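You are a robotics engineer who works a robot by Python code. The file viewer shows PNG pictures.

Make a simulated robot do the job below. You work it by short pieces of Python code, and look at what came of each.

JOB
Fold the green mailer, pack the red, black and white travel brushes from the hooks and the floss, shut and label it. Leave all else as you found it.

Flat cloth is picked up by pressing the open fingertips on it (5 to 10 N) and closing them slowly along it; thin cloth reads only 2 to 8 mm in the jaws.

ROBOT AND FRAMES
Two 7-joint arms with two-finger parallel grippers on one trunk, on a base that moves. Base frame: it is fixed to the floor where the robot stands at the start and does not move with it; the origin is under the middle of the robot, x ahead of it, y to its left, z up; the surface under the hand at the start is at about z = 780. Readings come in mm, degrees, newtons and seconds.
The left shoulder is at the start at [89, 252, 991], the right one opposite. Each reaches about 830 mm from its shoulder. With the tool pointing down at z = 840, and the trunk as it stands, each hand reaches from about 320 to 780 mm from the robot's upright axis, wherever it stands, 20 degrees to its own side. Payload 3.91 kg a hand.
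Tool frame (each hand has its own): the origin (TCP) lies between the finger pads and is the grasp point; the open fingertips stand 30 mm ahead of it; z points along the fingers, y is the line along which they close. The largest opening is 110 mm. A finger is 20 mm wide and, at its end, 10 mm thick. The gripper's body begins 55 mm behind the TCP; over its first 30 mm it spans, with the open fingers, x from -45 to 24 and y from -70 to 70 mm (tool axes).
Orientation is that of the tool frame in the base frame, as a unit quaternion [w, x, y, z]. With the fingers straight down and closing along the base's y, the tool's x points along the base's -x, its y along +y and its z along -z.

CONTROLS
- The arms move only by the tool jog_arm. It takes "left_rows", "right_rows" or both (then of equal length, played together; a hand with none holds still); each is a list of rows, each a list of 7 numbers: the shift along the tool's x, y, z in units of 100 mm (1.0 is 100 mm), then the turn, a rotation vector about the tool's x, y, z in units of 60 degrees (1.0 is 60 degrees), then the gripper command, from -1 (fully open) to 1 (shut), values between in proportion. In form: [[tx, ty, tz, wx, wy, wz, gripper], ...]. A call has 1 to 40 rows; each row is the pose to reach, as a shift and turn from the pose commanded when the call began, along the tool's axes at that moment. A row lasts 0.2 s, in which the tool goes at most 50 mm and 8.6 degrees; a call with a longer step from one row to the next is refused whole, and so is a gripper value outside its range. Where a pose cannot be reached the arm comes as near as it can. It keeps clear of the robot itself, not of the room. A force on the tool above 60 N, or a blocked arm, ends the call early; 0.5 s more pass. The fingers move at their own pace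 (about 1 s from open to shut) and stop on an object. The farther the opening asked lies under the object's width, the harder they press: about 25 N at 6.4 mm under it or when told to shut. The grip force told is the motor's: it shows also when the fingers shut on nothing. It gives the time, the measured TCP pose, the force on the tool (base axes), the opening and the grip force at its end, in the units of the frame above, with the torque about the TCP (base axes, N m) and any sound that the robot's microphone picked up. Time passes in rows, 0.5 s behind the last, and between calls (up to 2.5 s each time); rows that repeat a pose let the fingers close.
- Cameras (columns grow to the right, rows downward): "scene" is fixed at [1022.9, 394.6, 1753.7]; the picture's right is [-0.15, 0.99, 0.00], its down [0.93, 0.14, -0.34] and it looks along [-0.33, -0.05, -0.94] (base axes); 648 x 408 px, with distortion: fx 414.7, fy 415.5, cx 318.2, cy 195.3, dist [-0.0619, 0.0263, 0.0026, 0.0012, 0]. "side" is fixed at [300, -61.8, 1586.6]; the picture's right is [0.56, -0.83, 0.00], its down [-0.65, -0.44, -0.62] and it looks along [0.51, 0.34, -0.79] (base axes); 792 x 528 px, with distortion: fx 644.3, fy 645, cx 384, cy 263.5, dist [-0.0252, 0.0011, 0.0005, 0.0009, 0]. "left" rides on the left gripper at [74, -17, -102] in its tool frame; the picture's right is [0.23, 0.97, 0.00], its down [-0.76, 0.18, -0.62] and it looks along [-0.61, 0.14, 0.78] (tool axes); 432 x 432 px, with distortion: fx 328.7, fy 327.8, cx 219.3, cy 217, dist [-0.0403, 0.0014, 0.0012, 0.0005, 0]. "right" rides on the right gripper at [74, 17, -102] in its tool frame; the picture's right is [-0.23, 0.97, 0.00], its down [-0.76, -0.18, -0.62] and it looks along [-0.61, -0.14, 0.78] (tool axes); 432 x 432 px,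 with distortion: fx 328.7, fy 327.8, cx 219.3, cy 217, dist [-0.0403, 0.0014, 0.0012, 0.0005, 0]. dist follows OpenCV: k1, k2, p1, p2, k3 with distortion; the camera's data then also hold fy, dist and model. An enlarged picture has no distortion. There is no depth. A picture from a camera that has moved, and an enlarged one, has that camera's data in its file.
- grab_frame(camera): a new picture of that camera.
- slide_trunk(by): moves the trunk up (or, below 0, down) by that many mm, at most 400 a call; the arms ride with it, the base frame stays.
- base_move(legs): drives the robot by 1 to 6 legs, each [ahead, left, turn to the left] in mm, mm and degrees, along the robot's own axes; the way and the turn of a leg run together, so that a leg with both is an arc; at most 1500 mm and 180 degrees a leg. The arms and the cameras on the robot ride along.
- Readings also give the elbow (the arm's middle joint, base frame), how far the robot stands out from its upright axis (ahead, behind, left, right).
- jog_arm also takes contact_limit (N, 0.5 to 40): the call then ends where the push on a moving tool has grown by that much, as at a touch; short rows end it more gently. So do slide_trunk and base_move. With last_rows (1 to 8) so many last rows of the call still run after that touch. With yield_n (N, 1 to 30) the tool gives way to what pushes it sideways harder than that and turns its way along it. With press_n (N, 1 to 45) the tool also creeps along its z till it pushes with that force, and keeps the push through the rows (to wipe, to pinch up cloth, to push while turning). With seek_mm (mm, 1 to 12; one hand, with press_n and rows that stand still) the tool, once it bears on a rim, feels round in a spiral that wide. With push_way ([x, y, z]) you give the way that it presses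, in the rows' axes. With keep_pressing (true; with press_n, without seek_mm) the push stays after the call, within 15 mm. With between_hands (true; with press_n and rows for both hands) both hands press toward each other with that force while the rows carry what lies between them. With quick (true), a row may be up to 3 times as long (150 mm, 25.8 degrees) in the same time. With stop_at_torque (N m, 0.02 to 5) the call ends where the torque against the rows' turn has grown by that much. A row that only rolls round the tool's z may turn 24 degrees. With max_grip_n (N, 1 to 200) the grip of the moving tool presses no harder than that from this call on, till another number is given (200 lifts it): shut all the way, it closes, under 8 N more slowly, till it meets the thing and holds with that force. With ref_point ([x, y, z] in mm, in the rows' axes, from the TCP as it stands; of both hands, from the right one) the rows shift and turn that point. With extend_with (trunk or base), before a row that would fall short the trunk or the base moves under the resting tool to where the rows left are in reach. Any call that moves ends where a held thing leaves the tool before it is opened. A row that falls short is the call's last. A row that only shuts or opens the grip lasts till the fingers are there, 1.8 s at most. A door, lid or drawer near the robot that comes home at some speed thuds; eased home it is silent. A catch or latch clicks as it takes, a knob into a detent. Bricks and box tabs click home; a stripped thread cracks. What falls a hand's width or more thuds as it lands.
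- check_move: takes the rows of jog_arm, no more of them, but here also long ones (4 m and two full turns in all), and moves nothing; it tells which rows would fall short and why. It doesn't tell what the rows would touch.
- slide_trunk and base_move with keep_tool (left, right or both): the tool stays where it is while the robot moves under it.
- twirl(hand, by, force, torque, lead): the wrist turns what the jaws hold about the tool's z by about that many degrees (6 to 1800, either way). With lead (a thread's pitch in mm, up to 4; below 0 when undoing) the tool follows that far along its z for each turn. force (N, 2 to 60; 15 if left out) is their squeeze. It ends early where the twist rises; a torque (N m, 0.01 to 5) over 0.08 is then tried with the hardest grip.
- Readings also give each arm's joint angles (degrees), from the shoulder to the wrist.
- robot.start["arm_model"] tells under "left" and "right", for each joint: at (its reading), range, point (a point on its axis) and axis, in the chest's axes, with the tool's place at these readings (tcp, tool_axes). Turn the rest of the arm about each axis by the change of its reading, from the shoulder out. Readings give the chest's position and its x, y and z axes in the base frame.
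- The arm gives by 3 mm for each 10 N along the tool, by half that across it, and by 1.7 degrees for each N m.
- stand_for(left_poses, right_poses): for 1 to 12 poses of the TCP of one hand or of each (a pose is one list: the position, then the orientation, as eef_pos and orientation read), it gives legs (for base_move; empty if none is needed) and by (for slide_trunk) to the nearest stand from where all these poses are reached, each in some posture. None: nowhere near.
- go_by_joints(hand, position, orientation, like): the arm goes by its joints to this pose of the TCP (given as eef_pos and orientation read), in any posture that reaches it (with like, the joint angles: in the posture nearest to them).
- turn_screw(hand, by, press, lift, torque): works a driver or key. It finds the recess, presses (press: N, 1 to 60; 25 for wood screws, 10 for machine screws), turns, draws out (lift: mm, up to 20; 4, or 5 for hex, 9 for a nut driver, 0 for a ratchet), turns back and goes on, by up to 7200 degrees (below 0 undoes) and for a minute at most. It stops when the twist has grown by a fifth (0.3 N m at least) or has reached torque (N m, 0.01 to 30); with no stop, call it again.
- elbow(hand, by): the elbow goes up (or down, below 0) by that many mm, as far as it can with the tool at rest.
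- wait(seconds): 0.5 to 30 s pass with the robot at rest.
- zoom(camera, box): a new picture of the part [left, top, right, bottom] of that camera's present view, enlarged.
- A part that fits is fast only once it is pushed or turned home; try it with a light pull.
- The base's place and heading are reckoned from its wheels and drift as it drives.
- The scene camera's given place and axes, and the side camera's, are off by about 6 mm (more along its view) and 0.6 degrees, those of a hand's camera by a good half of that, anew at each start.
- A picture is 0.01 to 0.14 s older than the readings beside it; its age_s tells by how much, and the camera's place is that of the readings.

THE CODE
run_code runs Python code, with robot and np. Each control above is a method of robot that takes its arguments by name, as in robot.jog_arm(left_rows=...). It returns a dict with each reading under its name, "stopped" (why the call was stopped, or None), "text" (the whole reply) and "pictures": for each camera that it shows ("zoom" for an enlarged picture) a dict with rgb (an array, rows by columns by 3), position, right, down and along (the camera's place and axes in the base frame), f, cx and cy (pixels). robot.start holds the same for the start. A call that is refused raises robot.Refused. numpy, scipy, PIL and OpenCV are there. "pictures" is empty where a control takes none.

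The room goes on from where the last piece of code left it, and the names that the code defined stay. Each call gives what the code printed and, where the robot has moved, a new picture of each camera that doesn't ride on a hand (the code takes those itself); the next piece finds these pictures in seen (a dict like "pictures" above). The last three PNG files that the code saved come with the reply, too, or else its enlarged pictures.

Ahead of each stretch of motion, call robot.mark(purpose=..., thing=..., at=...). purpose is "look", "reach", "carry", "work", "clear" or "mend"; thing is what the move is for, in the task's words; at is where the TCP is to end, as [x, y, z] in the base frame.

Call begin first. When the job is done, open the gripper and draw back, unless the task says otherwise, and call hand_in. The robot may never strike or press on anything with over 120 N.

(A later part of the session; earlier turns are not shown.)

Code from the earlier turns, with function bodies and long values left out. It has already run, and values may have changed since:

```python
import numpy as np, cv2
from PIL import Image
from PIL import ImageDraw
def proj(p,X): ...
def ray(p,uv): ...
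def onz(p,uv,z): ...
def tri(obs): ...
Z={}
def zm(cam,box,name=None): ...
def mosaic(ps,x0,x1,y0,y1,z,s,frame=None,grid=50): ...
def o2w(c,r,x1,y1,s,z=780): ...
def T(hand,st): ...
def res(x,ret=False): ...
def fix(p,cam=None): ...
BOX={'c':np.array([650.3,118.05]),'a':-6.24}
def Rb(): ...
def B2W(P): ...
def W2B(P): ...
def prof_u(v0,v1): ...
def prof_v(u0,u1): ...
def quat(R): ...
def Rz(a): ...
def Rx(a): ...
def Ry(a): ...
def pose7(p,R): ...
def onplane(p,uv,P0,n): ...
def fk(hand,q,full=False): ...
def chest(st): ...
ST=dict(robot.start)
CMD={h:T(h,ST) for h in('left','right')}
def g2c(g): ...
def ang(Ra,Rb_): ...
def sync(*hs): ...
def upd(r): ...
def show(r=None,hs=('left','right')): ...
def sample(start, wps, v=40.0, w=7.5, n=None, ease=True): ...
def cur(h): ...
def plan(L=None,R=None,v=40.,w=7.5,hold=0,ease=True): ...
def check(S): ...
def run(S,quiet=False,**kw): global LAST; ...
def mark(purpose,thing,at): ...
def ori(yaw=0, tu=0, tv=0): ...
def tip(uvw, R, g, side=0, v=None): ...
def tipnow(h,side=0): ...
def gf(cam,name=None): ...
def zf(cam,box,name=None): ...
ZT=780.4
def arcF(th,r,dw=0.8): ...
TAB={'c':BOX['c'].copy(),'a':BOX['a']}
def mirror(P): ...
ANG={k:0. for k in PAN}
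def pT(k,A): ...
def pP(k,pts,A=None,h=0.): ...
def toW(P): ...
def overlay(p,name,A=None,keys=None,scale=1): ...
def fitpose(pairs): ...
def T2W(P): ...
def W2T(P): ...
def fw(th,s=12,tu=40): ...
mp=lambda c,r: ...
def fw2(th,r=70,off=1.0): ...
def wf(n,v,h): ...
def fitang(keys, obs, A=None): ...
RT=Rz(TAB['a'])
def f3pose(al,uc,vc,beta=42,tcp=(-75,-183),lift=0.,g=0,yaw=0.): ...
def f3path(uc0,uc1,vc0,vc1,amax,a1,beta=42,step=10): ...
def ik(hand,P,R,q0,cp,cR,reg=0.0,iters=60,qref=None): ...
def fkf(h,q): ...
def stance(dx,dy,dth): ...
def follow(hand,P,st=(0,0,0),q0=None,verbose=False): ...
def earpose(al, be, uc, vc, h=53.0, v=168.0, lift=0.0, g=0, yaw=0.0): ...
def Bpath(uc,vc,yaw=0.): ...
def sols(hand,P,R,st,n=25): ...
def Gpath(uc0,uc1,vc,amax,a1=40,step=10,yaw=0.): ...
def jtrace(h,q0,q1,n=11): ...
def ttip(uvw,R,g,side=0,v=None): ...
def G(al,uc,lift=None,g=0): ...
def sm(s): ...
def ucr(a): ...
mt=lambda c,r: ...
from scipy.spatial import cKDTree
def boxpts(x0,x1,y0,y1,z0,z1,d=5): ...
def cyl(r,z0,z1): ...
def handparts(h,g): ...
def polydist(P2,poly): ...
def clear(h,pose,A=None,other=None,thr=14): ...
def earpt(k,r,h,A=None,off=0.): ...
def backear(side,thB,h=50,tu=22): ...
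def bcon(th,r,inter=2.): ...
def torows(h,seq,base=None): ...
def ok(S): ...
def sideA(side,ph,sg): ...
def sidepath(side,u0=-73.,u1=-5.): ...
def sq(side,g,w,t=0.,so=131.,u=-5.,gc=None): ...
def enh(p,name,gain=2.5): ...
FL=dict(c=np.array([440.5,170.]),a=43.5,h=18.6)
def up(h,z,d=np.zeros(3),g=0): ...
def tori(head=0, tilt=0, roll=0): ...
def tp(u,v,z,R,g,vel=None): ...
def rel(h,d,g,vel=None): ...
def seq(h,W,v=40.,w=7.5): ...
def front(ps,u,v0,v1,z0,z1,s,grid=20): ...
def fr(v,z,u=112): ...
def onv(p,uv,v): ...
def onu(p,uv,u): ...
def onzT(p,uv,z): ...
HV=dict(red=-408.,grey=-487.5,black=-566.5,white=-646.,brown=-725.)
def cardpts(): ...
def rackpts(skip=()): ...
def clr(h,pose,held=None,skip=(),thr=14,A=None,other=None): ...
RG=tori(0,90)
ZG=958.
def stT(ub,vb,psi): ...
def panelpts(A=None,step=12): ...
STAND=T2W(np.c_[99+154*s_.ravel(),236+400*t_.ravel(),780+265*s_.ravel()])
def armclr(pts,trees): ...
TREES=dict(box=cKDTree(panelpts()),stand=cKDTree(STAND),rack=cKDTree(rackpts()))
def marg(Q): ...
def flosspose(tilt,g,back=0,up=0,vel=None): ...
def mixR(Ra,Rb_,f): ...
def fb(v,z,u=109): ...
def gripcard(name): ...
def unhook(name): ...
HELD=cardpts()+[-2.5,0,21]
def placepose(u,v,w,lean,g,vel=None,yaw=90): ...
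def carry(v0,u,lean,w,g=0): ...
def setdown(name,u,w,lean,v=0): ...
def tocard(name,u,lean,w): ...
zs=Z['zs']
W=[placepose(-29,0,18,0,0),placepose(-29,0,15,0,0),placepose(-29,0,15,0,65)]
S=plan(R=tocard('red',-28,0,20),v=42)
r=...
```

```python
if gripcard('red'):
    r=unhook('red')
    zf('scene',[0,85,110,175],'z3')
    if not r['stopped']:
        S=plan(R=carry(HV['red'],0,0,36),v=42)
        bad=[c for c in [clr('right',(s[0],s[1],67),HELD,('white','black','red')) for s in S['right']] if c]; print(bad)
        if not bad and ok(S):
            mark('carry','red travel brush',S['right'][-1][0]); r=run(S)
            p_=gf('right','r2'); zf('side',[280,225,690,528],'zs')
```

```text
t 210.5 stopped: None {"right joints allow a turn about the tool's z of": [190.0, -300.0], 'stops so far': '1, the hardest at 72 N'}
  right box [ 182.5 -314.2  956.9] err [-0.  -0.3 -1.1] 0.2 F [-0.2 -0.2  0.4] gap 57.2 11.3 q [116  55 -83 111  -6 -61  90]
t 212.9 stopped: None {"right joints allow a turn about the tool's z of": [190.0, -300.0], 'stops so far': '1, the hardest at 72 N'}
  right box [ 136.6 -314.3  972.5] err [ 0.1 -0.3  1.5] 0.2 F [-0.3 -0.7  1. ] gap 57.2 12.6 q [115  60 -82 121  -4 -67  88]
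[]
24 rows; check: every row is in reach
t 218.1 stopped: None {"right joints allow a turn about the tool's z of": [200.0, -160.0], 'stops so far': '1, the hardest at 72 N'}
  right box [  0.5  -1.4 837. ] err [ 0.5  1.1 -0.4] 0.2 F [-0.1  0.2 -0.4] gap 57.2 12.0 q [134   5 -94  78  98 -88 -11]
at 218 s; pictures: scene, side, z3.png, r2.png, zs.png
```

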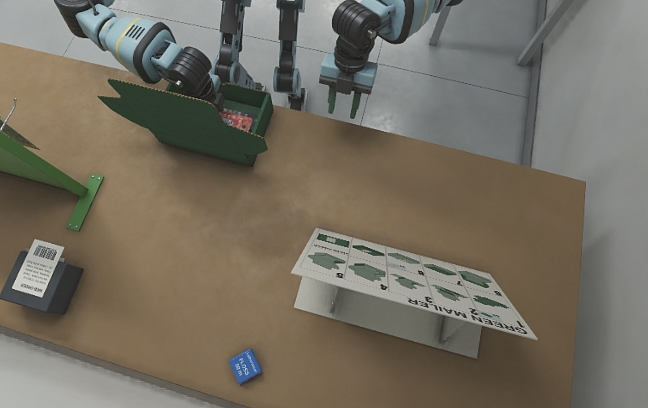

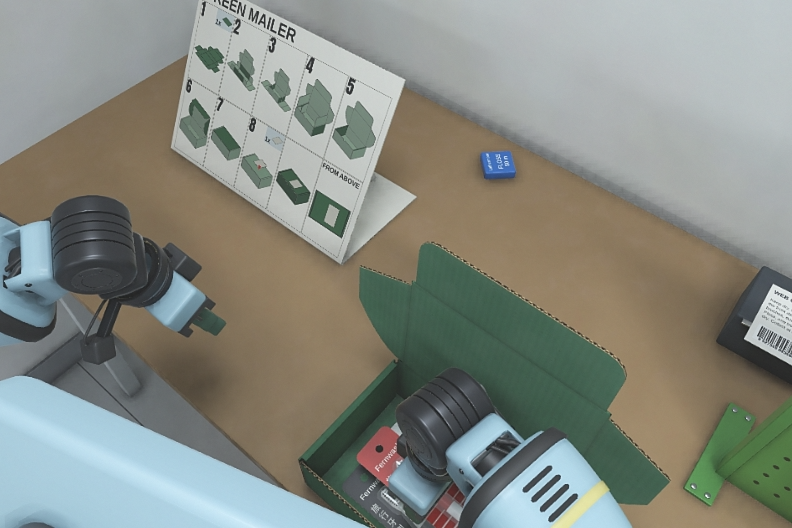

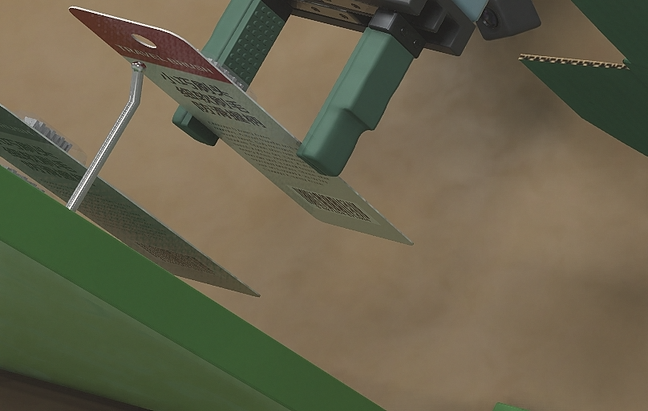

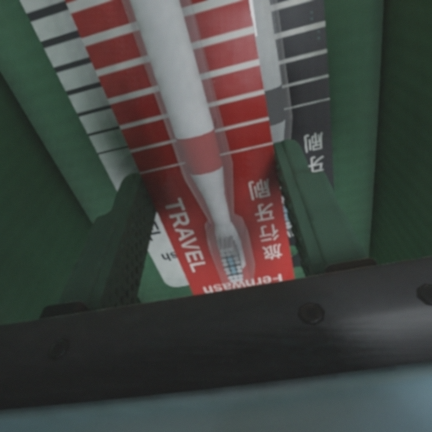

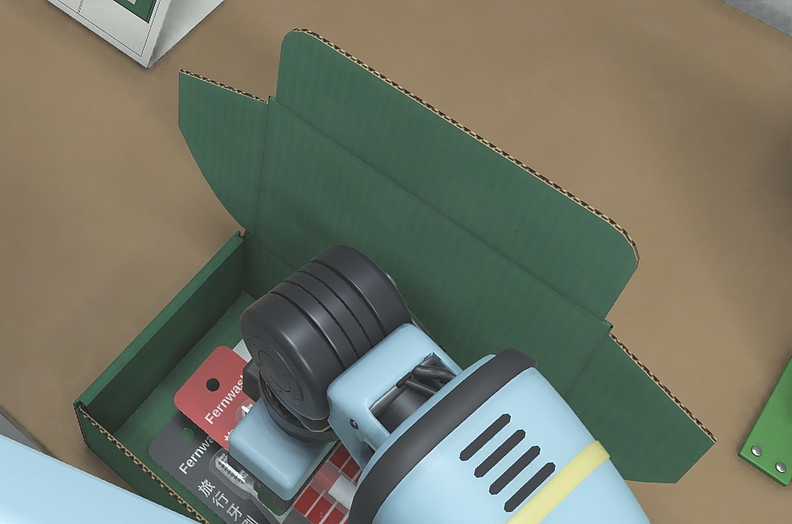

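```python
def flosspose(tilt,g,back=0,up=0,vel=None):
    R=tori(FL['a'],tilt); t_=np.radians(tilt)
    # lowest fingertip corner 3 mm above the table, pad middle over the floss centre
    ztip=ZT+3+10*np.sin(t_); c=T2W([*FL['c'],ZT+FL['h']/2+2]); z=R[:,2]; s=(c[2]-ztip)/np.cos(t_)
    tipc=c+z*s; tipc=tipc+np.r_[z[:2],0]/np.linalg.norm(z[:2])*4
    o=(tipc-z*(30+back)+[0,0,up],R,g); return o+(vel,) if vel else o
LP=tp(-170,235,1090,tori(28,35),75); RP=tp(-150,-370,990,tori(0,15,-70),30)
eL,QL,PL=follow('left',sample(cur('left'),[LP],40,7.5)); eR,QR,PR=follow('right',sample(cur('right'),[placepose(0,0,125,0,66),RP],40,7.5)); print(eL.max(),QL[-1].round(),eR.max(),QR[-1].round())
def rides(pose,st):
    o=np.r_[ST['robot x, y, heading'][:2],0]; return (o+Rz(st[2])@(pose[0]-o)+[st[0],st[1],0],Rz(st[2])@pose[1],pose[2])
for ub,vb,psi in [(-467,-21,-20),(-450,-40,-20),(-434,-63,-20),(-450,-30,-25)]:
    st=stT(ub,vb,psi); print('stance',ub,vb,psi,np.round(st))
    m=[]
    for f in np.linspace(0,1,11):
        s2=tuple(f*np.array(st)); cp_,cR_=stance(*s2)
        for h,P_,Q_ in(('left',LP,QL[-1]),('right',RP,QR[-1])):
            pts=cp_+fkf(h,Q_)[2]@cR_.T; a=armclr(pts,TREES); c=clr(h,rides(P_,s2),thr=45)
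            if c or min(a.values())<45: m.append((round(f,1),h,c,a))
    print('  sweep',m,'left ends',np.round(W2T(rides(LP,st)[0])),'right ends',np.round(W2T(rides(RP,st)[0])))
    for tilt in(30,35,40,45):
        P=sample(rides(LP,st),[flosspose(tilt,75,50,60),flosspose(tilt,75)],40,7.5)
        e,Q,PT=follow('left',P,st,q0=QL[-1]); A_=[armclr(p,TREES) for p in PT]
        print('   floss',tilt,round(e.max()),np.round(Q[-1]).astype(int),'elbow',np.round(W2T(PT[-1][3])),{k:min(a[k] for a in A_) for k in A_[0]},clr('left',P[-1]))
```

```text
0.009804693552521247 [ 157.   63.  -80.  111.   84. -107.   64.] 0.005134536345556707 [ 151.   53.  -85.  120.  102. -100.    5.]
stance -467 -21 -20 [185. 146. -26.]
  sweep [] left ends [ 136.  151. 1090.] right ends [-113. -401.  990.]
   floss 30 31 [125  26 -94  27  65 -75  69] elbow [ 39. 186. 984.] {'box': 23, 'stand': 40, 'rack': 404} ['f+-table:3', 'f--table:3']
   floss 35 14 [124  15 -91   8  60 -69  62] elbow [ 34. 126. 978.] {'box': -32, 'stand': 73, 'rack': 382} ['f+-table:3', 'f--table:3']
   floss 40 4 [123  15 -86  10  50 -68  66] elbow [ 34. 126. 973.] {'box': -26, 'stand': 75, 'rack': 379} ['f+-table:3', 'f--table:3']
   floss 45 0 [123  21 -93  23  49 -70  76] elbow [ 37. 157. 969.] {'box': 4, 'stand': 68, 'rack': 365} ['f+-table:3', 'f--table:3']
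stance -450 -40 -20 [200. 125. -26.]
  sweep [] left ends [ 153.  132. 1090.] right ends [ -96. -420.  990.]
   floss 30 5 [124  22 -85  17  59 -74  62] elbow [ 55. 147. 982.] {'box': -21, 'stand': 58, 'rack': 402} ['f+-table:3', 'f--table:3']
   floss 35 0 [124  26 -90  27  58 -74  70] elbow [ 56. 169. 980.] {'box': 11, 'stand': 51, 'rack': 392} ['f+-table:3', 'f--table:3']
   floss 40 0 [124  29 -92  36  53 -75  77] elbow [ 55. 188. 977.] {'box': 27, 'stand': 44, 'rack': 379} ['f+-table:3', 'f--table:3']
   floss 45 0 [123  31 -94  42  47 -75  83] elbow [ 54. 198. 973.] {'box': 36, 'stand': 41, 'rack': 365} ['f+-table:3', 'f--table:3']
stance -434 -63 -20 [213. 100. -26.]
  sweep [] left ends [ 169.  109. 1090.] right ends [ -80. -443.  990.]
   floss 30 0 [125  33 -90  35  62 -77  69] elbow [ 69. 185. 984.] {'box': 18, 'stand': 34, 'rack': 394} ['f+-table:3', 'f--table:3']
   floss 35 0 [125  36 -91  43  57 -77  75] elbow [ 66. 201. 982.] {'box': 29, 'stand': 30, 'rack': 386} ['f+-table:3', 'f--table:3']
   floss 40 0 [124  37 -92  48  52 -77  81] elbow [ 64. 210. 979.] {'box': 37, 'stand': 29, 'rack': 378} ['f+-table:3', 'f--table:3']
   floss 45 0 [124  38 -94  53  46 -78  86] elbow [ 63. 216. 975.] {'box': 41, 'stand': 29, 'rack': 365} ['f+-table:3', 'f--table:3']
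stance -450 -30 -25 [201. 135. -31.]
  sweep [] left ends [ 166.   89. 1090.] right ends [-131. -439.  990.]
   floss 30 0 [125  36 -90  35  62 -78  70] elbow [ 71. 193. 984.] {'box': 27, 'stand': 30, 'rack': 388} ['f+-table:3', 'f--table:3']
   floss 35 0 [125  39 -91  42  57 -78  76] elbow [ 69. 207. 982.] {'box': 38, 'stand': 26, 'rack': 379} ['f+-table:3', 'f--table:3']
   floss 40 0 [124  40 -92  48  52 -78  82] elbow [ 68. 216. 979.] {'box': 45, 'stand': 25, 'rack': 370} ['f+-table:3', 'f--table:3']
   floss 45 0 [124  41 -94  52  47 -79  87] elbow [ 66. 222. 975.] {'box': 50, 'stand': 25, 'rack': 361} ['f+-table:3', 'f--table:3']
at 218 s; pictures: none, as the robot has not moved
```

```python
W=[placepose(0,0,30,0,0),placepose(0,0,26.5,0,0),placepose(0,0,26.5,0,66)]
mark('carry','red travel brush',W[-1][0]); r=run({'right':W})
sync('left')
S=plan(L=[LP],R=[placepose(0,0,60,0,66,25),placepose(-3,-8,120,0,66),tp(-125,-240,975,tori(0,8,-80),48),RP],v=42)
print([c for h in S for c in [clr(h,s,skip=('white','black','red')) for s in S[h]] if c])
if not r['stopped'] and ok(S):
    mark('clear','red travel brush',S['right'][-1][0]); r=run(S)
    zf('side',[280,225,690,528],'zs')
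```

```text
t 219.0 stopped: None {"right joints allow a turn about the tool's z of": [200.0, -160.0], 'stops so far': '1, the hardest at 72 N'}
  right box [  0.6  -1.8 828.1] err [0.6 0.7 0.2] 0.2 F [0.8 0.3 0.1] gap 66.2 0.3 q [133   5 -94  78  98 -88 -11]
[]
12 rows; check: every row is in reach
t 222.3 stopped: None {"left joints allow a turn about the tool's z of": [230.0, -110.0], "right joints allow a turn about the tool's z of": [170.0, -170.0], 'stops so far': '1, the hardest at 72 N'}
  left box [ -72.6  327.8 1089.1] err [-0.9  0.1 -0.9] 0.3 F [ 1.  -0.5  1. ] gap 74.7 0.0 q [ 158   64  -82  112   84 -105   65]
  right box [ -50.3 -276.8  990.5] err [0.7 0.4 0.5] 0.4 F [ 1.  -0.4 -0.1] gap 29.6 0.1 q [ 151   53  -85  120  101 -100    4]
at 222 s; pictures: scene, side, zs.png
```

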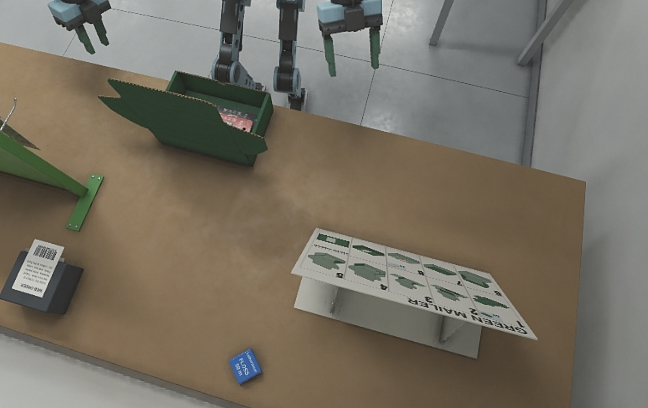

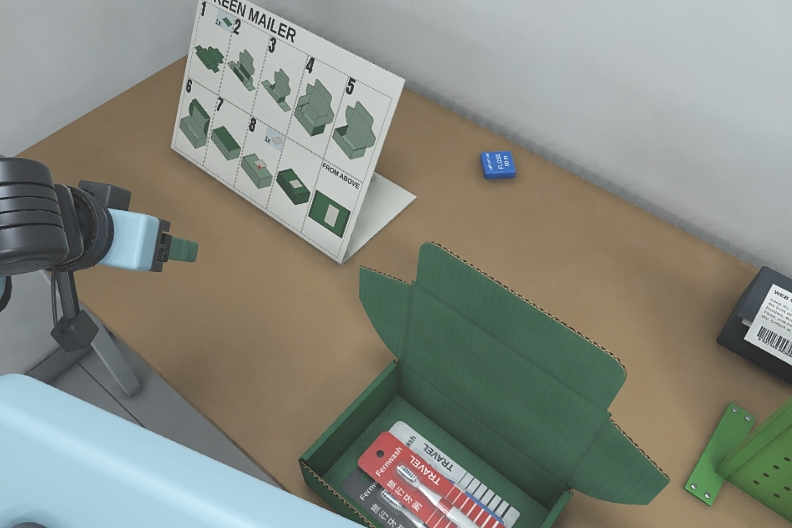

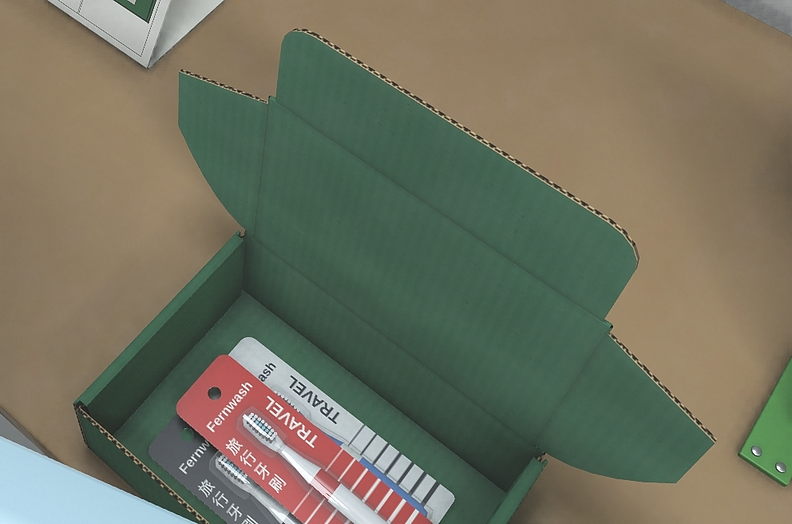

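```python
ZL1=zf('scene',[0,232,130,320],'zl1'); ZL2=zf('side',[700,255,792,400],'zl2')
PS0=gf('scene'); PD0=gf('side'); ST0=dict(ST)
print(onz(PS0,[(435,42),(520,62)],0))
st=stT(-450,-40,-20)
mark('reach','floss',rides(LP,st)[0])
r=robot.base_move(legs=[[186,143,-26]]); upd(r); print(r['stopped'],r['robot x, y, heading'],W2T(np.r_[r['robot x, y, heading'][:2],0]),r['chest position'])
sync(); show(r); print(W2T(CMD['left'][0]),W2T(CMD['right'][0]))
pl=gf('left','l')
```

```text
[[-503.7  748.8    0. ]
 [-452.6 1189.7    0. ]]
None [215.3, 102.7, -26.8] [-430.8  -62.5    0. ] [275.3, 64.4, 1007.2]
t 224.5 stopped: None {'stops so far': '1, the hardest at 72 N'}
  left box [ 265.8  194.9 1088.9] err [0. 0. 0.] 0.0 F [ 0.7 -0.2  0.3] gap 74.7 0.1 q [ 158   64  -82  112   84 -106   65]
  right box [  16.9 -355.3  990.9] err [0. 0. 0.] 0.0 F [-0.   0.1 -0.2] gap 29.6 0.0 q [ 151   53  -85  120  101 -100    4]
[ 167.4  101.8 1088.9] [ -82.2 -448.1  990.9]
at 225 s; pictures: scene, side, zl1.png, zl2.png, l.png
```

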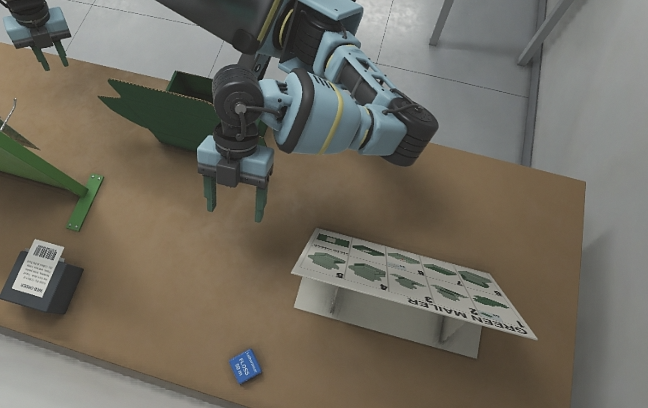

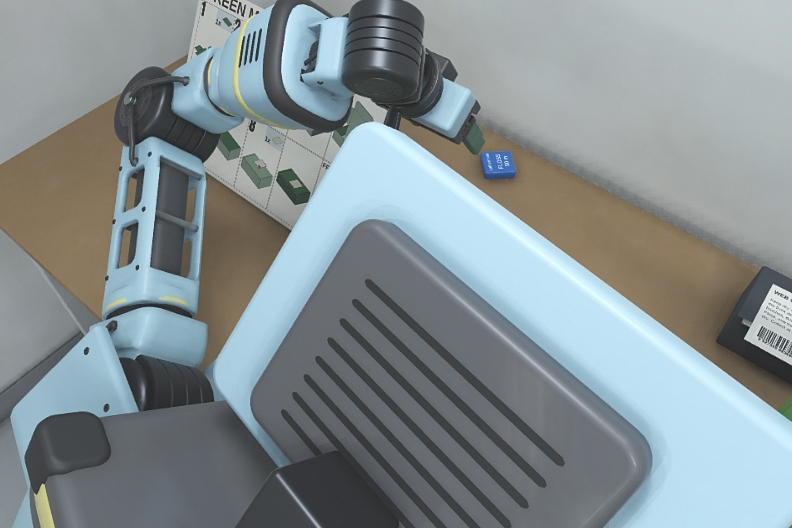

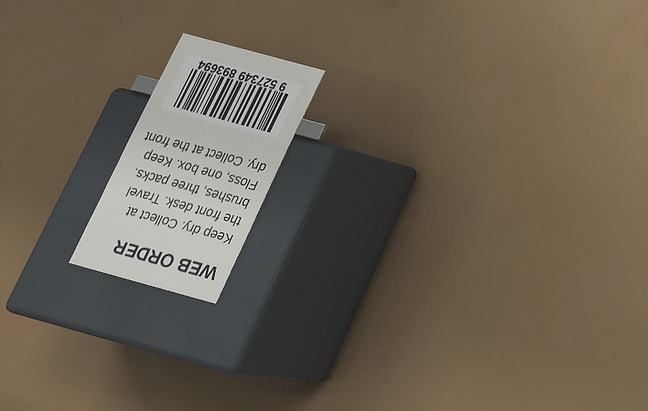

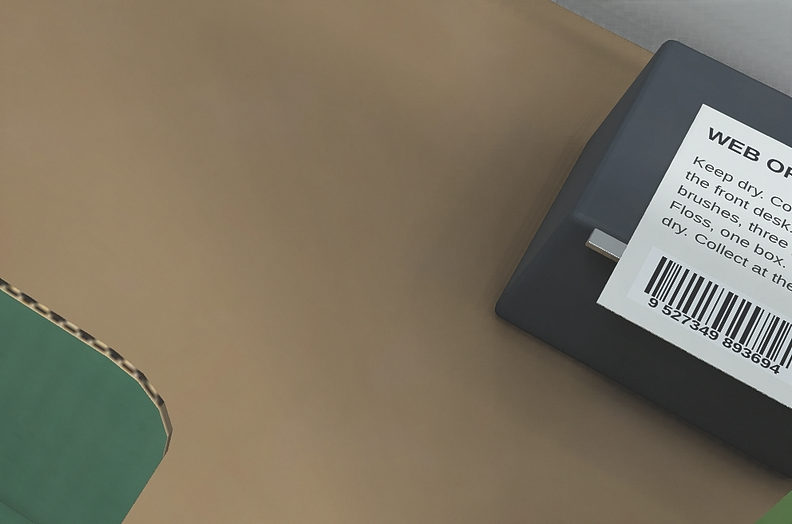

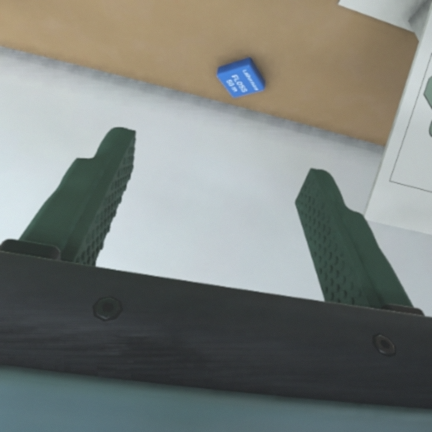

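```python
zl=zf('left',[205,45,277,117],'zl'); zs_=zf('scene',[190,160,300,230],'zs'); zr_=zf('scene',[10,25,110,88],'zr')
def tipcorners(h):
    p,R=T(h,ST); g=ST[h+'_finger_gap']
    return {(s,x):p+R@np.array([x*10,s*g/2,30.]) for s in(1,-1) for x in(1,-1)}
def drawpts(p,P,name):
    im=Image.fromarray(p['rgb']); d=ImageDraw.Draw(im)
    for uv in proj(p,np.array(P)): d.ellipse([uv[0]-2,uv[1]-2,uv[0]+2,uv[1]+2],outline=(255,255,0)); 
    im.save(name+'.png')
drawpts(zs_,list(tipcorners('left').values()),'zs'); drawpts(zr_,list(tipcorners('right').values()),'zr')
a=np.radians(FL['a']); FC=[T2W([*(FL['c']+27.5*(sx*np.array([np.cos(a),np.sin(a)])+sy*np.array([-np.sin(a),np.cos(a)]))),ZT+18.6]) for sx,sy in((1,1),(1,-1),(-1,-1),(-1,1))]
drawpts(zl,FC,'zl'); print(proj(zl,np.array(FC)),proj(zs_,np.array(list(tipcorners('left').values()))),proj(zr_,np.array(list(tipcorners('right').values()))))
```

```text
[[418.6 289.7]
 [226.3 339.6]
 [125.  204. ]
 [329.8 140.3]] [[356.7 316.7]
 [334.3 357.6]
 [120.8 259.7]
 [ 93.2 299. ]] [[334.4 225.6]
 [347.1 260.9]
 [248.9 242.8]
 [261.1 278.6]]
at 225 s; pictures: zs.png, zr.png, zl.png
```

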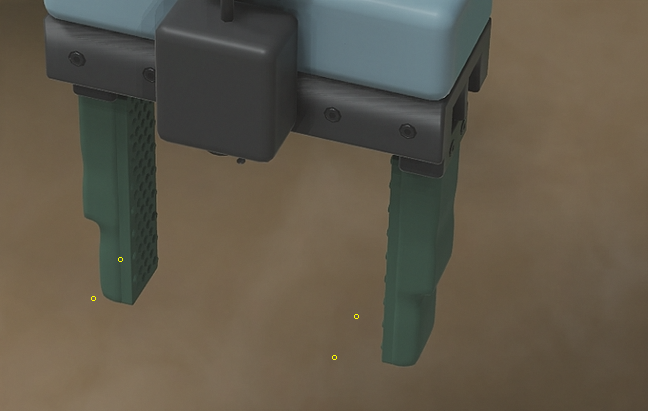

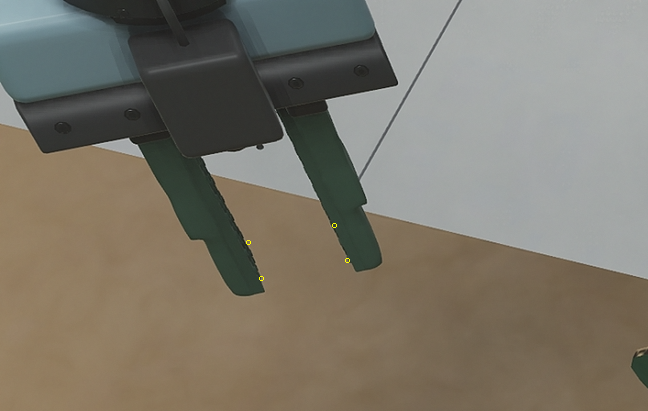

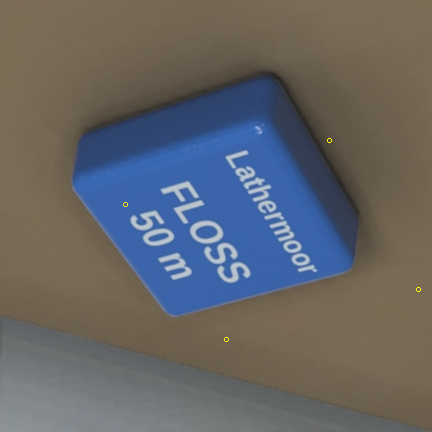

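```python
def fit2d(A,B):
    A=np.array(A)[:,:2];B=np.array(B)[:,:2]; a0,b0=A.mean(0),B.mean(0); H=(A-a0).T@(B-b0); th=np.arctan2(H[0,1]-H[1,0],H[0,0]+H[1,1])
    R=Rz(np.degrees(th)); t=np.r_[b0-R[:2,:2]@a0,0]; print('drift',np.degrees(th),t,'res',np.round(A@R[:2,:2].T+t[:2]-B,1).tolist()); return np.degrees(th),t
TL,TR_=tipcorners('left'),tipcorners('right'); A=[];B=[]
for p_,px,X in[(zs_,(133,304),TL[(-1,-1)]),(zs_,(383,361),TL[(1,-1)]),(zr_,(264,292),TR_[(-1,-1)]),(zr_,(356,271),TR_[(1,-1)])]:
    A.append(onz(p_,px,X[2])[0]); B.append(X)
for px,X in zip([(357,270),(172,319),(69,186),(263,126)],FC): A.append(X); B.append(onz(zl,px,X[2]-0.5)[0])
th,t=fit2d(A,B)
```

```text
drift -0.7472305003159203 [-3.1 -0.3  0. ] res [[-1.3, 0.5], [-1.2, 2.8], [-1.9, -4.3], [-3.3, -2.3], [2.8, 1.8], [3.5, 0.2], [1.4, -0.4], [-0.1, 1.6]]
at 225 s; pictures: none, as the robot has not moved
```

```python
nl,e1=tri([(ZL1,(326,70)),(ZL2,(597,302))]); fl,e2=tri([(ZL1,(217,304)),(ZL2,(703,104))]); print(W2T(nl),e1,W2T(fl),e2)
zl_=(nl[2]+fl[2])/2
LAB=W2T(np.array([nl,fl,onz(ZL1,(69,262),fl[2])[0],onz(ZL1,(184,33),nl[2])[0]])); print(LAB,np.linalg.norm(LAB-np.roll(LAB,1,0),axis=1))
print('bar',W2T(tri([(ZL1,(327,124)),(ZL2,(586,243))])[0]),'body top',W2T(tri([(ZL1,(335,150)),(ZL2,(575,217))])[0]),'foot',W2T(onz(ZL2,(496,314),ZT)))
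DRIFT=dict(R=np.eye(3),t=np.zeros(3)); _fix0=fix
def fix(p,cam=None):
    if p.get('fixed'): return p
    q=_fix0(p,cam)
    if q['cam'] in('scene','side'):
        q['position']=DRIFT['R']@q['position']+DRIFT['t']
        for k in('right','down','along'): q[k]=DRIFT['R']@q[k]
    return q
def applydrift(th,t):
    global RT,STAND,TREES,RG
    R=Rz(th); DRIFT['R']=R@DRIFT['R']; DRIFT['t']=R@DRIFT['t']+t
    for F in(TAB,BOX): F['c']=(R@np.r_[F['c'],0]+t)[:2]; F['a']+=th
    RT=Rz(TAB['a']); RG=tori(0,90); STAND=STAND@R.T+t
    TREES=dict(box=cKDTree(panelpts()),stand=cKDTree(STAND),rack=cKDTree(rackpts(('white','black','red'))))
applydrift(th,t)
FL['c']=np.mean([W2T(b)[:2] for b in B[4:]],0); print(FL, W2T(np.r_[ST['robot x, y, heading'][:2],0]))
for tilt in (35,40):
    P=sample(cur('left'),[flosspose(tilt,80,70,90),flosspose(tilt,80,40,15),flosspose(tilt,80)],40,7.5)
    e,Q,PT=follow('left',P)
    for s,e_,q,pt in zip(P,e,Q,PT): print(np.round(W2T(s[0])),round(e_),np.round(q).astype(int),np.round(W2T(pt[3])),armclr(pt,TREES),clr('left',s))
```

```text
[ 312.4 -295.9  855.1] [0.3789498181341462, 0.3789498181340227] [ 427.3 -293.7  855.1] [0.3535626930353076, 0.353562693035178]
[[ 312.4 -295.9  855.1]
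 [ 427.3 -293.7  855.1]
 [ 428.3 -370.5  855.1]
 [ 314.  -371.8  855.1]] [ 75.9 114.9  76.8 114.3]
bar [ 336.2 -283.4  854. ] body top [ 346.8 -275.8  851.6] foot [[ 346.8 -275.4  780.4]]
{'c': array([438.7, 169. ]), 'a': 43.5, 'h': 18.6} [-429.4  -59.2    0. ]
[ 207.  115. 1084.] 0 [ 155   61  -83  104   79 -104   64] [ -19.  347. 1091.] {'box': 127, 'stand': 190, 'rack': 411} []
[ 246.  118. 1076.] 0 [ 153   57  -85   97   74 -103   64] [  -6.  330. 1090.] {'box': 127, 'stand': 165, 'rack': 400} []
[ 284.  121. 1063.] 0 [ 150   54  -86   88   71 -101   64] [   7.  311. 1088.] {'box': 126, 'stand': 140, 'rack': 391} []
[ 321.  125. 1046.] 0 [148  50 -88  79  67 -98  65] [  21.  289. 1085.] {'box': 110, 'stand': 117, 'rack': 386} []
[ 354.  128. 1024.] 0 [145  45 -89  70  64 -96  67] [  34.  264. 1080.] {'box': 92, 'stand': 96, 'rack': 384} []
[380. 131. 999.] 0 [142  41 -90  61  62 -94  69] [  46.  238. 1072.] {'box': 72, 'stand': 82, 'rack': 384} []
[397. 133. 972.] 0 [140  37 -91  52  61 -92  73] [  54.  213. 1061.] {'box': 51, 'stand': 76, 'rack': 385} []
[405. 135. 942.] 0 [137  35 -92  50  60 -90  75] [  59.  205. 1048.] {'box': 41, 'stand': 68, 'rack': 388} []
[409. 139. 904.] 0 [133  36 -92  51  59 -87  77] [  60.  210. 1030.] {'box': 41, 'stand': 55, 'rack': 393} []
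[413. 144. 868.] 0 [130  37 -92  51  58 -84  78] [  61.  213. 1013.] {'box': 40, 'stand': 45, 'rack': 399} []
[420. 151. 840.] 0 [127  36 -92  48  58 -80  78] [ 62. 208. 999.] {'box': 36, 'stand': 38, 'rack': 409} []
[430. 161. 814.] 0 [124  34 -92  41  58 -76  75] [ 64. 197. 985.] {'box': 28, 'stand': 34, 'rack': 421} ['f+-table:3', 'f--table:3']
[ 205.  114. 1083.] 0 [ 155   61  -83  105   78 -104   65] [ -19.  347. 1090.] {'box': 127, 'stand': 190, 'rack': 409} []
[ 243.  116. 1074.] 0 [ 153   58  -85   98   74 -103   65] [  -6.  331. 1089.] {'box': 127, 'stand': 166, 'rack': 395} []
[ 281.  118. 1061.] 0 [ 150   54  -86   91   69 -101   66] [   7.  313. 1087.] {'box': 127, 'stand': 142, 'rack': 384} []
[ 316.  120. 1043.] 0 [148  50 -88  83  65 -98  67] [  20.  292. 1083.] {'box': 112, 'stand': 119, 'rack': 376} []
[ 348.  123. 1021.] 0 [145  46 -90  75  62 -96  70] [  33.  270. 1077.] {'box': 95, 'stand': 99, 'rack': 371} []
[374. 126. 995.] 0 [142  42 -91  67  59 -94  73] [  44.  246. 1068.] {'box': 76, 'stand': 84, 'rack': 369} []
[392. 128. 968.] 0 [139  38 -92  60  57 -93  77] [  53.  224. 1057.] {'box': 57, 'stand': 77, 'rack': 368} []
[400. 130. 937.] 0 [136  37 -93  57  55 -91  80] [  57.  215. 1043.] {'box': 47, 'stand': 70, 'rack': 370} []
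[404. 134. 900.] 0 [133  38 -93  57  54 -88  82] [  58.  219. 1026.] {'box': 46, 'stand': 57, 'rack': 375} []
[409. 140. 865.] 0 [129  38 -94  57  53 -84  83] [  59.  221. 1009.] {'box': 46, 'stand': 46, 'rack': 382} []
[417. 148. 838.] 0 [127  38 -94  53  53 -81  83] [ 60. 217. 996.] {'box': 42, 'stand': 38, 'rack': 393} []
[429. 160. 813.] 0 [124  36 -94  47  52 -76  81] [ 62. 207. 983.] {'box': 36, 'stand': 33, 'rack': 408} ['f+-table:3', 'f--table:3']
at 225 s; pictures: none, as the robot has not moved
```

```python
S=plan(L=[flosspose(37,80,70,90),flosspose(37,80,45,22,30)],v=40)
if ok(S):
    mark('reach','floss',flosspose(37,80)[0]); r=run(S)
    cp,cR=chest(ST); pts=cp+fkf('left',np.array(ST['left_joint angles']))[2]@cR.T; print(W2T(np.array(ST['left_elbow'])),armclr(pts,TREES))
    pl=gf('left','l'); mosaic([pl],390,490,120,220,ZT+18.6,6,frame=T2W,grid=10).save('m.png')
```

```text
11 rows; check: every row is in reach
t 227.1 stopped: None {"left joints allow a turn about the tool's z of": [250.0, -90.0], 'stops so far': '1, the hardest at 72 N'}
  left box [507.7 235.  871.2] err [-0.8 -0.3 -0.1] 0.1 F [-0.2 -0.4 -0.1] gap 79.5 0.2 q [131  38 -96  54  59 -83  81]
[  60.2  219.  1021.3] {'box': 44, 'stand': 48, 'rack': 391}
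at 227 s; pictures: scene, side, l.png, m.png
```

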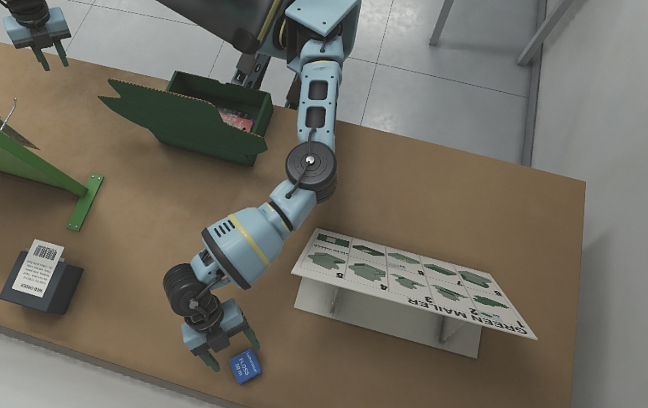

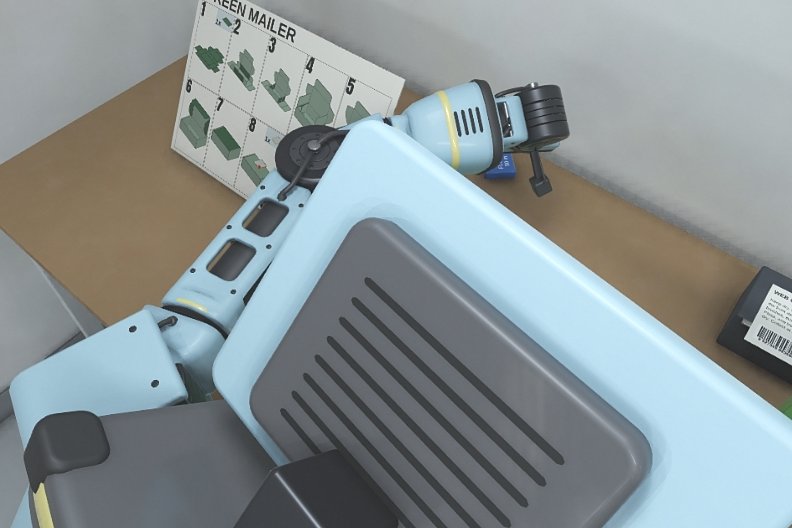

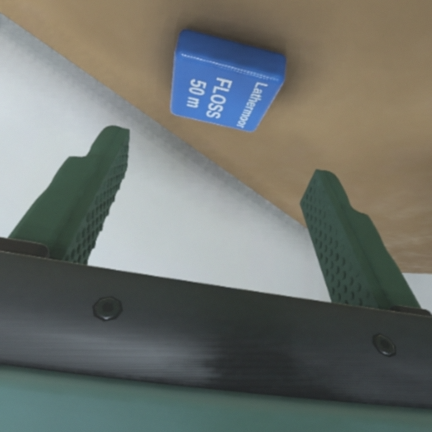

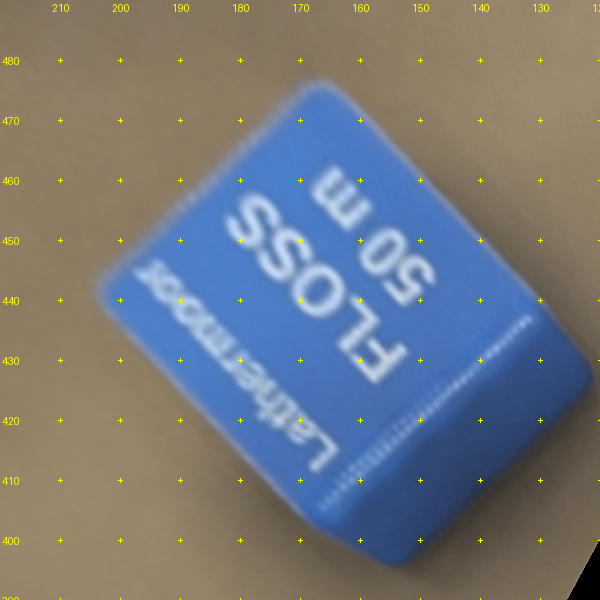

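```python
FL['c']=np.array([440.,167.]); FL['a']=44.3
S=plan(L=[flosspose(37,76,18,4,25),flosspose(37,72,0,0,12)],v=25)
mark('reach','floss',S['left'][-1][0]); r=run(S)
c=cur('left')
if not r['stopped']:
    r=run({'left':[(c[0],c[1],0)]},max_grip_n=15)
    pl=gf('left','l')
    if 49<ST['left_finger_gap']<58:
        pG,RGf=T('left',ST); FLH=np.array([RGf.T@(T2W([*(FL['c']+27.5*(sx*np.array([np.cos(a),np.sin(a)])+sy*np.array([-np.sin(a),np.cos(a)]))),ZT+h_])-pG) for sx in(1,0,-1) for sy in(1,-1) for h_ in(0,18.6)]); print(FLH.mean(0))
        S=plan(L=[flosspose(37,0,15,22,20),flosspose(37,0,65,90),tp(340,125,1050,tori(25,36),0),tp(200,115,1105,tori(8,35),0)],v=42)
        if ok(S):
            mark('carry','floss',S['left'][-1][0]); r=run(S); pl=gf('left','l2')
```

```text
t 228.2 stopped: None {"left joints allow a turn about the tool's z of": [250.0, -100.0], 'stops so far': '1, the hardest at 72 N'}
  left box [528.6 251.6 812.9] err [-0.9 -0.3 -0.5] 0.2 F [ 0.5  0.7 -0.2] gap 71.6 0.0 q [125  34 -95  43  58 -76  78]
t 229.4 stopped: None {"left joints allow a turn about the tool's z of": [250.0, -100.0], 'stops so far': '1, the hardest at 72 N'}
  left box [528.6 251.7 812.8] err [-0.9 -0.2 -0.6] 0.2 F [-0.  -0.7 -0.6] gap 54.4 13.7 q [125  34 -95  43  58 -76  78]
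[ 3.4 -0.4 26.3]
13 rows; check: every row is in reach
t 232.5 stopped: None {"left joints allow a turn about the tool's z of": [230.0, -110.0], 'stops so far': '1, the hardest at 72 N'}
  left box [ 297.4  209.6 1105.9] err [-1.   1.3  0.9] 0.3 F [-0.4 -0.8  0.5] gap 54.4 13.8 q [ 159   59  -84  103   80 -107   65]
at 232 s; pictures: scene, side, l.png, l2.png
```

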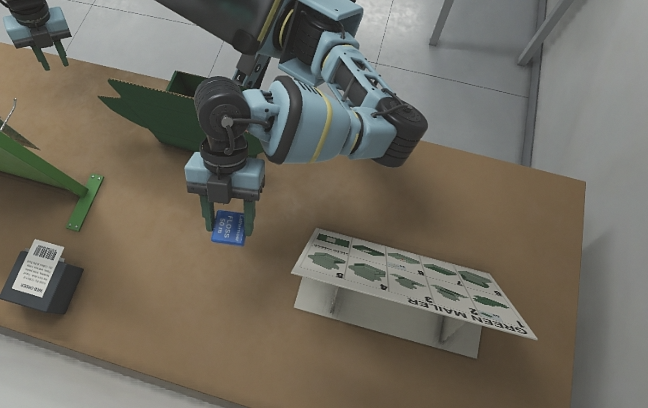

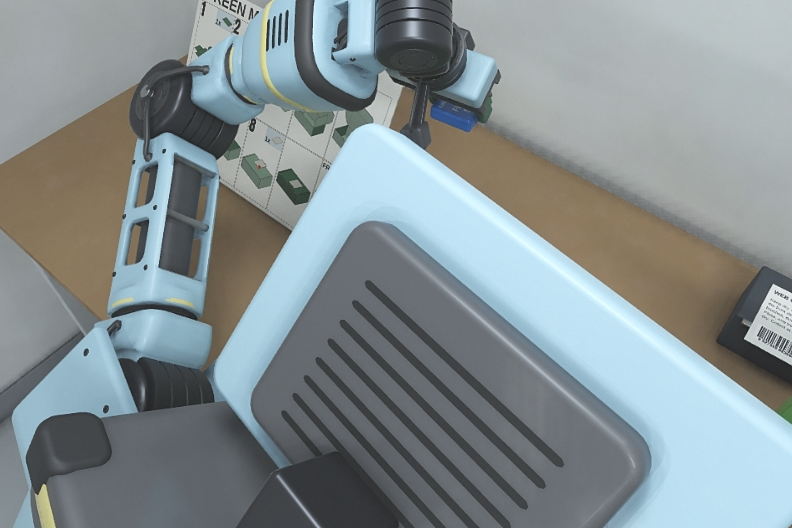

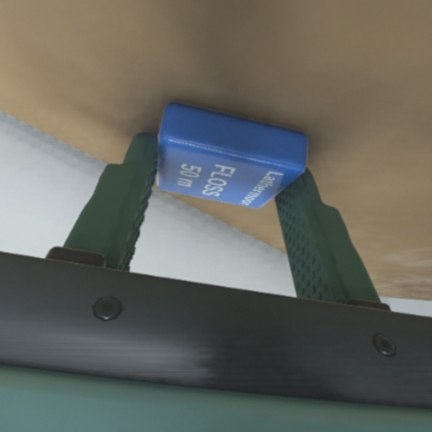

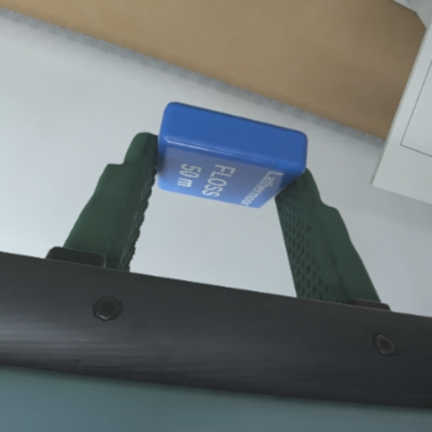

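```python
def LA(th,phi=None,psi=None):
    A=dict(ANG); A['lid']=180-ANG['B']-th
    if phi is not None: A['tuck']=phi
    if psi is not None: A['dL']=A['dR']=psi
    return A
def panelpose(k,A,xy,zdir,xdir,g,shift=(0,0,0),vel=None):
    Rk,tk=pT(k,A); z=Rk@np.r_[zdir,0]; x=Rk@np.r_[xdir,0]; R=Rb()@np.c_[x,np.cross(z,x),z]
    o=(toW(pP(k,[xy],A))[0]+Rb()@np.array(shift,float),R,g); return o+(vel,) if vel else o
def dustpose(h,th,psi,g,back=0,gam=28,d=120,e=58,shift=(0,0,0),vel=None):
    sv=1 if h=='left' else -1; c,s=np.cos(np.radians(gam)),np.sin(np.radians(gam))
    return panelpose('dL' if sv>0 else 'dR',LA(th,None,psi),(167.2+d+back*c,sv*(117.5+e+back*s)),(-c,-sv*s),(-s,sv*c),g,shift,vel)
def tuckpose(th,phi,g,back=0,gam=25,v=-25,e=62,shift=(0,0,0),vel=None):
    c,s=np.cos(np.radians(gam)),np.sin(np.radians(gam))
    return panelpose('tuck',LA(th,phi),(333+e+back*c,v-back*s),(-c,s),(-s,-c),g,shift,vel)
print(np.round(pP('lid',[(167.2,0),(333,0)],LA(90)),1),np.round(pP('lid',[(167.2,0),(333,0)],LA(0)),1))
TK=[(95,3),(105,15),(113,35),(116,60),(116,90),(116,115)]
DU=[(95,0,0),(92,22,0),(88,45,0),(83,68,0),(76,88,5),(66,90,20),(54,90,42),(42,90,60)]
def evalst(ub,vb,psi,verbose=False):
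    st=stT(ub,vb,psi); out=[]
    P=[tuckpose(95,3,30,50)]+[tuckpose(a_,b_,0) for a_,b_ in TK]+[tuckpose(a_,b_,0) for a_,b_ in TK[::-1][1:4]]+[dustpose('right',95,0,30,60)]+[dustpose('right',a_,b_,0,shift=(s_,0,0)) for a_,b_,s_ in DU]+[dustpose('right',42,90,30,60,shift=(60,0,0))]
    e,Q,PT=follow('right',sample(P[0],P[1:],40,10),st,q0=[151,53,-85,120,101,-100,4]); out.append(('R',round(e.max()),marg(Q).round().astype(int).tolist()))
    if verbose: print(np.c_[Q.round(),e.round()].astype(int))
    P=[dustpose('left',95,0,30,60)]+[dustpose('left',a_,b_,0,shift=(s_,0,0)) for a_,b_,s_ in DU]+[dustpose('left',42,90,30,60,shift=(60,0,0))]
    e,Q,PT=follow('left',sample(P[0],P[1:],40,10),st,q0=[151,53,-85,120,101,-100,4]); out.append(('L',round(e.max()),marg(Q).round().astype(int).tolist()))
    if verbose: print(np.c_[Q.round(),e.round()].astype(int))
    print(ub,vb,psi,out)
for c_ in[(-600,-93,0),(-630,-93,0),(-660,-93,0),(-630,-120,3),(-630,-60,-5)]: evalst(*c_)
evalst(-630,-93,0,True)
```

```text
[[ 85.6   0.   84. ]
 [ 85.6   0.  249.8]] [[ 85.6   0.   84. ]
 [-80.2   0.   84. ]]
-600 -93 0 [('R', 33, [20, 29, 37, 2, 48, 2, 55]), ('L', 42, [17, 43, 26, 2, 45, 9, 43])]
-630 -93 0 [('R', 4, [19, 15, 44, 2, 51, 6, 70]), ('L', 12, [27, 53, 41, 2, 46, 10, 64])]
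-660 -93 0 [('R', 274, [18, 5, 53, 2, 55, 2, 58]), ('L', 0, [27, 46, 45, 5, 48, 13, 72])]
-630 -120 3 [('R', 2, [19, 22, 42, 2, 51, 3, 64]), ('L', 11, [27, 49, 44, 2, 46, 13, 70])]
-630 -60 -5 [('R', 20, [17, 10, 48, 2, 53, 5, 75]), ('L', 16, [26, 51, 33, 2, 46, 6, 53])]
[[ 151   -3  -77   22  113 -106  -53    0]
 [ 149    0  -77   30  113 -103  -49    0]
 [ 150   -8  -75   12  108 -105  -59    1]
 [ 149   -6  -75   16  106 -100  -60    0]
 [ 146    3  -75   36  104  -93  -52    0]
 [ 145    8  -76   49  101  -87  -48    0]
 [ 144   13  -76   60   97  -81  -44    0]
 [ 143   17  -77   69   92  -76  -40    0]
 [ 143   20  -78   78   86  -71  -36    0]
 [ 142   23  -79   85   79  -67  -32    0]
 [ 141   25  -80   92   71  -64  -27    0]
 [ 140   27  -81   98   61  -62  -22    0]
 [ 138   29  -82  104   51  -60  -18    0]
 [ 135   30  -83  108   39  -59  -13    0]
 [ 131   31  -84  111   26  -59  -10    0]
 [ 127   31  -84  113   13  -59   -7    0]
 [ 126   31  -84  114   10  -59   -7    0]
 [ 130   31  -83  112   23  -59  -10    0]
 [ 134   30  -82  109   36  -60  -14    0]
 [ 136   29  -81  104   49  -61  -18    0]
 [ 138   27  -79   98   61  -63  -24    0]
 [ 140   24  -77   90   72  -66  -29    0]
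 [ 141   21  -75   81   81  -71  -34    0]
 [ 142   17  -74   71   89  -77  -39    0]
 [ 143   12  -73   58   95  -84  -44    0]
 [ 144    5  -72   43   99  -91  -50    0]
 [ 144    5  -71   40  101  -94  -51    0]
 [ 143   11  -70   45  103  -97  -50    0]
 [ 142   18  -70   50  106 -100  -50    0]
 [ 140   24  -69   53  108 -103  -50    0]
 [ 139   27  -70   54  111 -105  -51    0]
 [ 138   28  -71   55  112 -105  -51    0]
 [ 134   30  -72   62  112  -99  -49    0]
 [ 133   31  -73   67  111  -96  -43    0]
 [ 133   35  -73   76  109  -91  -32    0]
 [ 134   39  -74   84  107  -87  -21    0]
 [ 135   41  -75   90  103  -84  -10    0]
 [ 136   43  -76   96   99  -81    1    0]
 [ 137   43  -77  101   95  -80   12    0]
 [ 137   44  -78  106   90  -80   23    0]
 [ 138   43  -79  110   85  -80   34    0]
 [ 139   42  -80  113   81  -82   45    0]
 [ 139   41  -81  116   77  -84   55    0]
 [ 140   39  -81  118   72  -86   65    0]
 [ 140   37  -83  120   69  -89   75    0]
 [ 140   35  -84  121   65  -92   83    0]
 [ 139   35  -87  126   56  -92   88    0]
 [ 138   35  -90  129   47  -93   93    0]
 [ 136   35  -93  131   37  -93   96    0]
 [ 133   35  -97  132   26  -94   99    0]
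 [ 130   34 -102  132   15  -95  101    0]
 [ 129   34 -103  133   10  -97  102    0]
 [ 129   34 -102  137   10 -101  102    0]
 [ 124   33  -95  142    9 -109   97    4]]
[[ 139   30  -80   57  118  -99  -54    0]
 [ 137   31  -80   61  117  -96  -52    0]
 [ 137   33  -80   65  117  -94  -48    0]
 [ 137   36  -80   72  115  -90  -39    0]
 [ 138   39  -81   79  113  -86  -30    0]
 [ 139   41  -81   86  110  -83  -20    0]
 [ 139   44  -82   92  106  -80   -9    0]
 [ 140   45  -82   98  101  -77    3    0]
 [ 141   46  -83  103   96  -76   15    0]
 [ 142   46  -84  108   90  -76   28    0]
 [ 143   45  -85  113   85  -77   41    0]
 [ 143   43  -85  116   79  -80   53    0]
 [ 143   41  -86  119   74  -83   65    0]
 [ 143   39  -87  121   69  -87   77    0]
 [ 142   38  -88  124   61  -89   85    0]
 [ 140   38  -91  129   50  -90   91    0]
 [ 138   38  -95  132   39  -91   95    0]
 [ 135   37  -99  133   26  -92   98    0]
 [ 131   37 -103  133   14  -93  101    0]
 [ 130   37 -104  134    9  -94  102    0]
 [ 129   37 -103  138   10  -99  102    0]
 [ 136   33 -106  142   15 -105  108   12]]
-630 -93 0 [('R', 4, [19, 15, 44, 2, 51, 6, 70]), ('L', 12, [27, 53, 41, 2, 46, 10, 64])]
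at 232 s; pictures: none, as the robot has not moved
```

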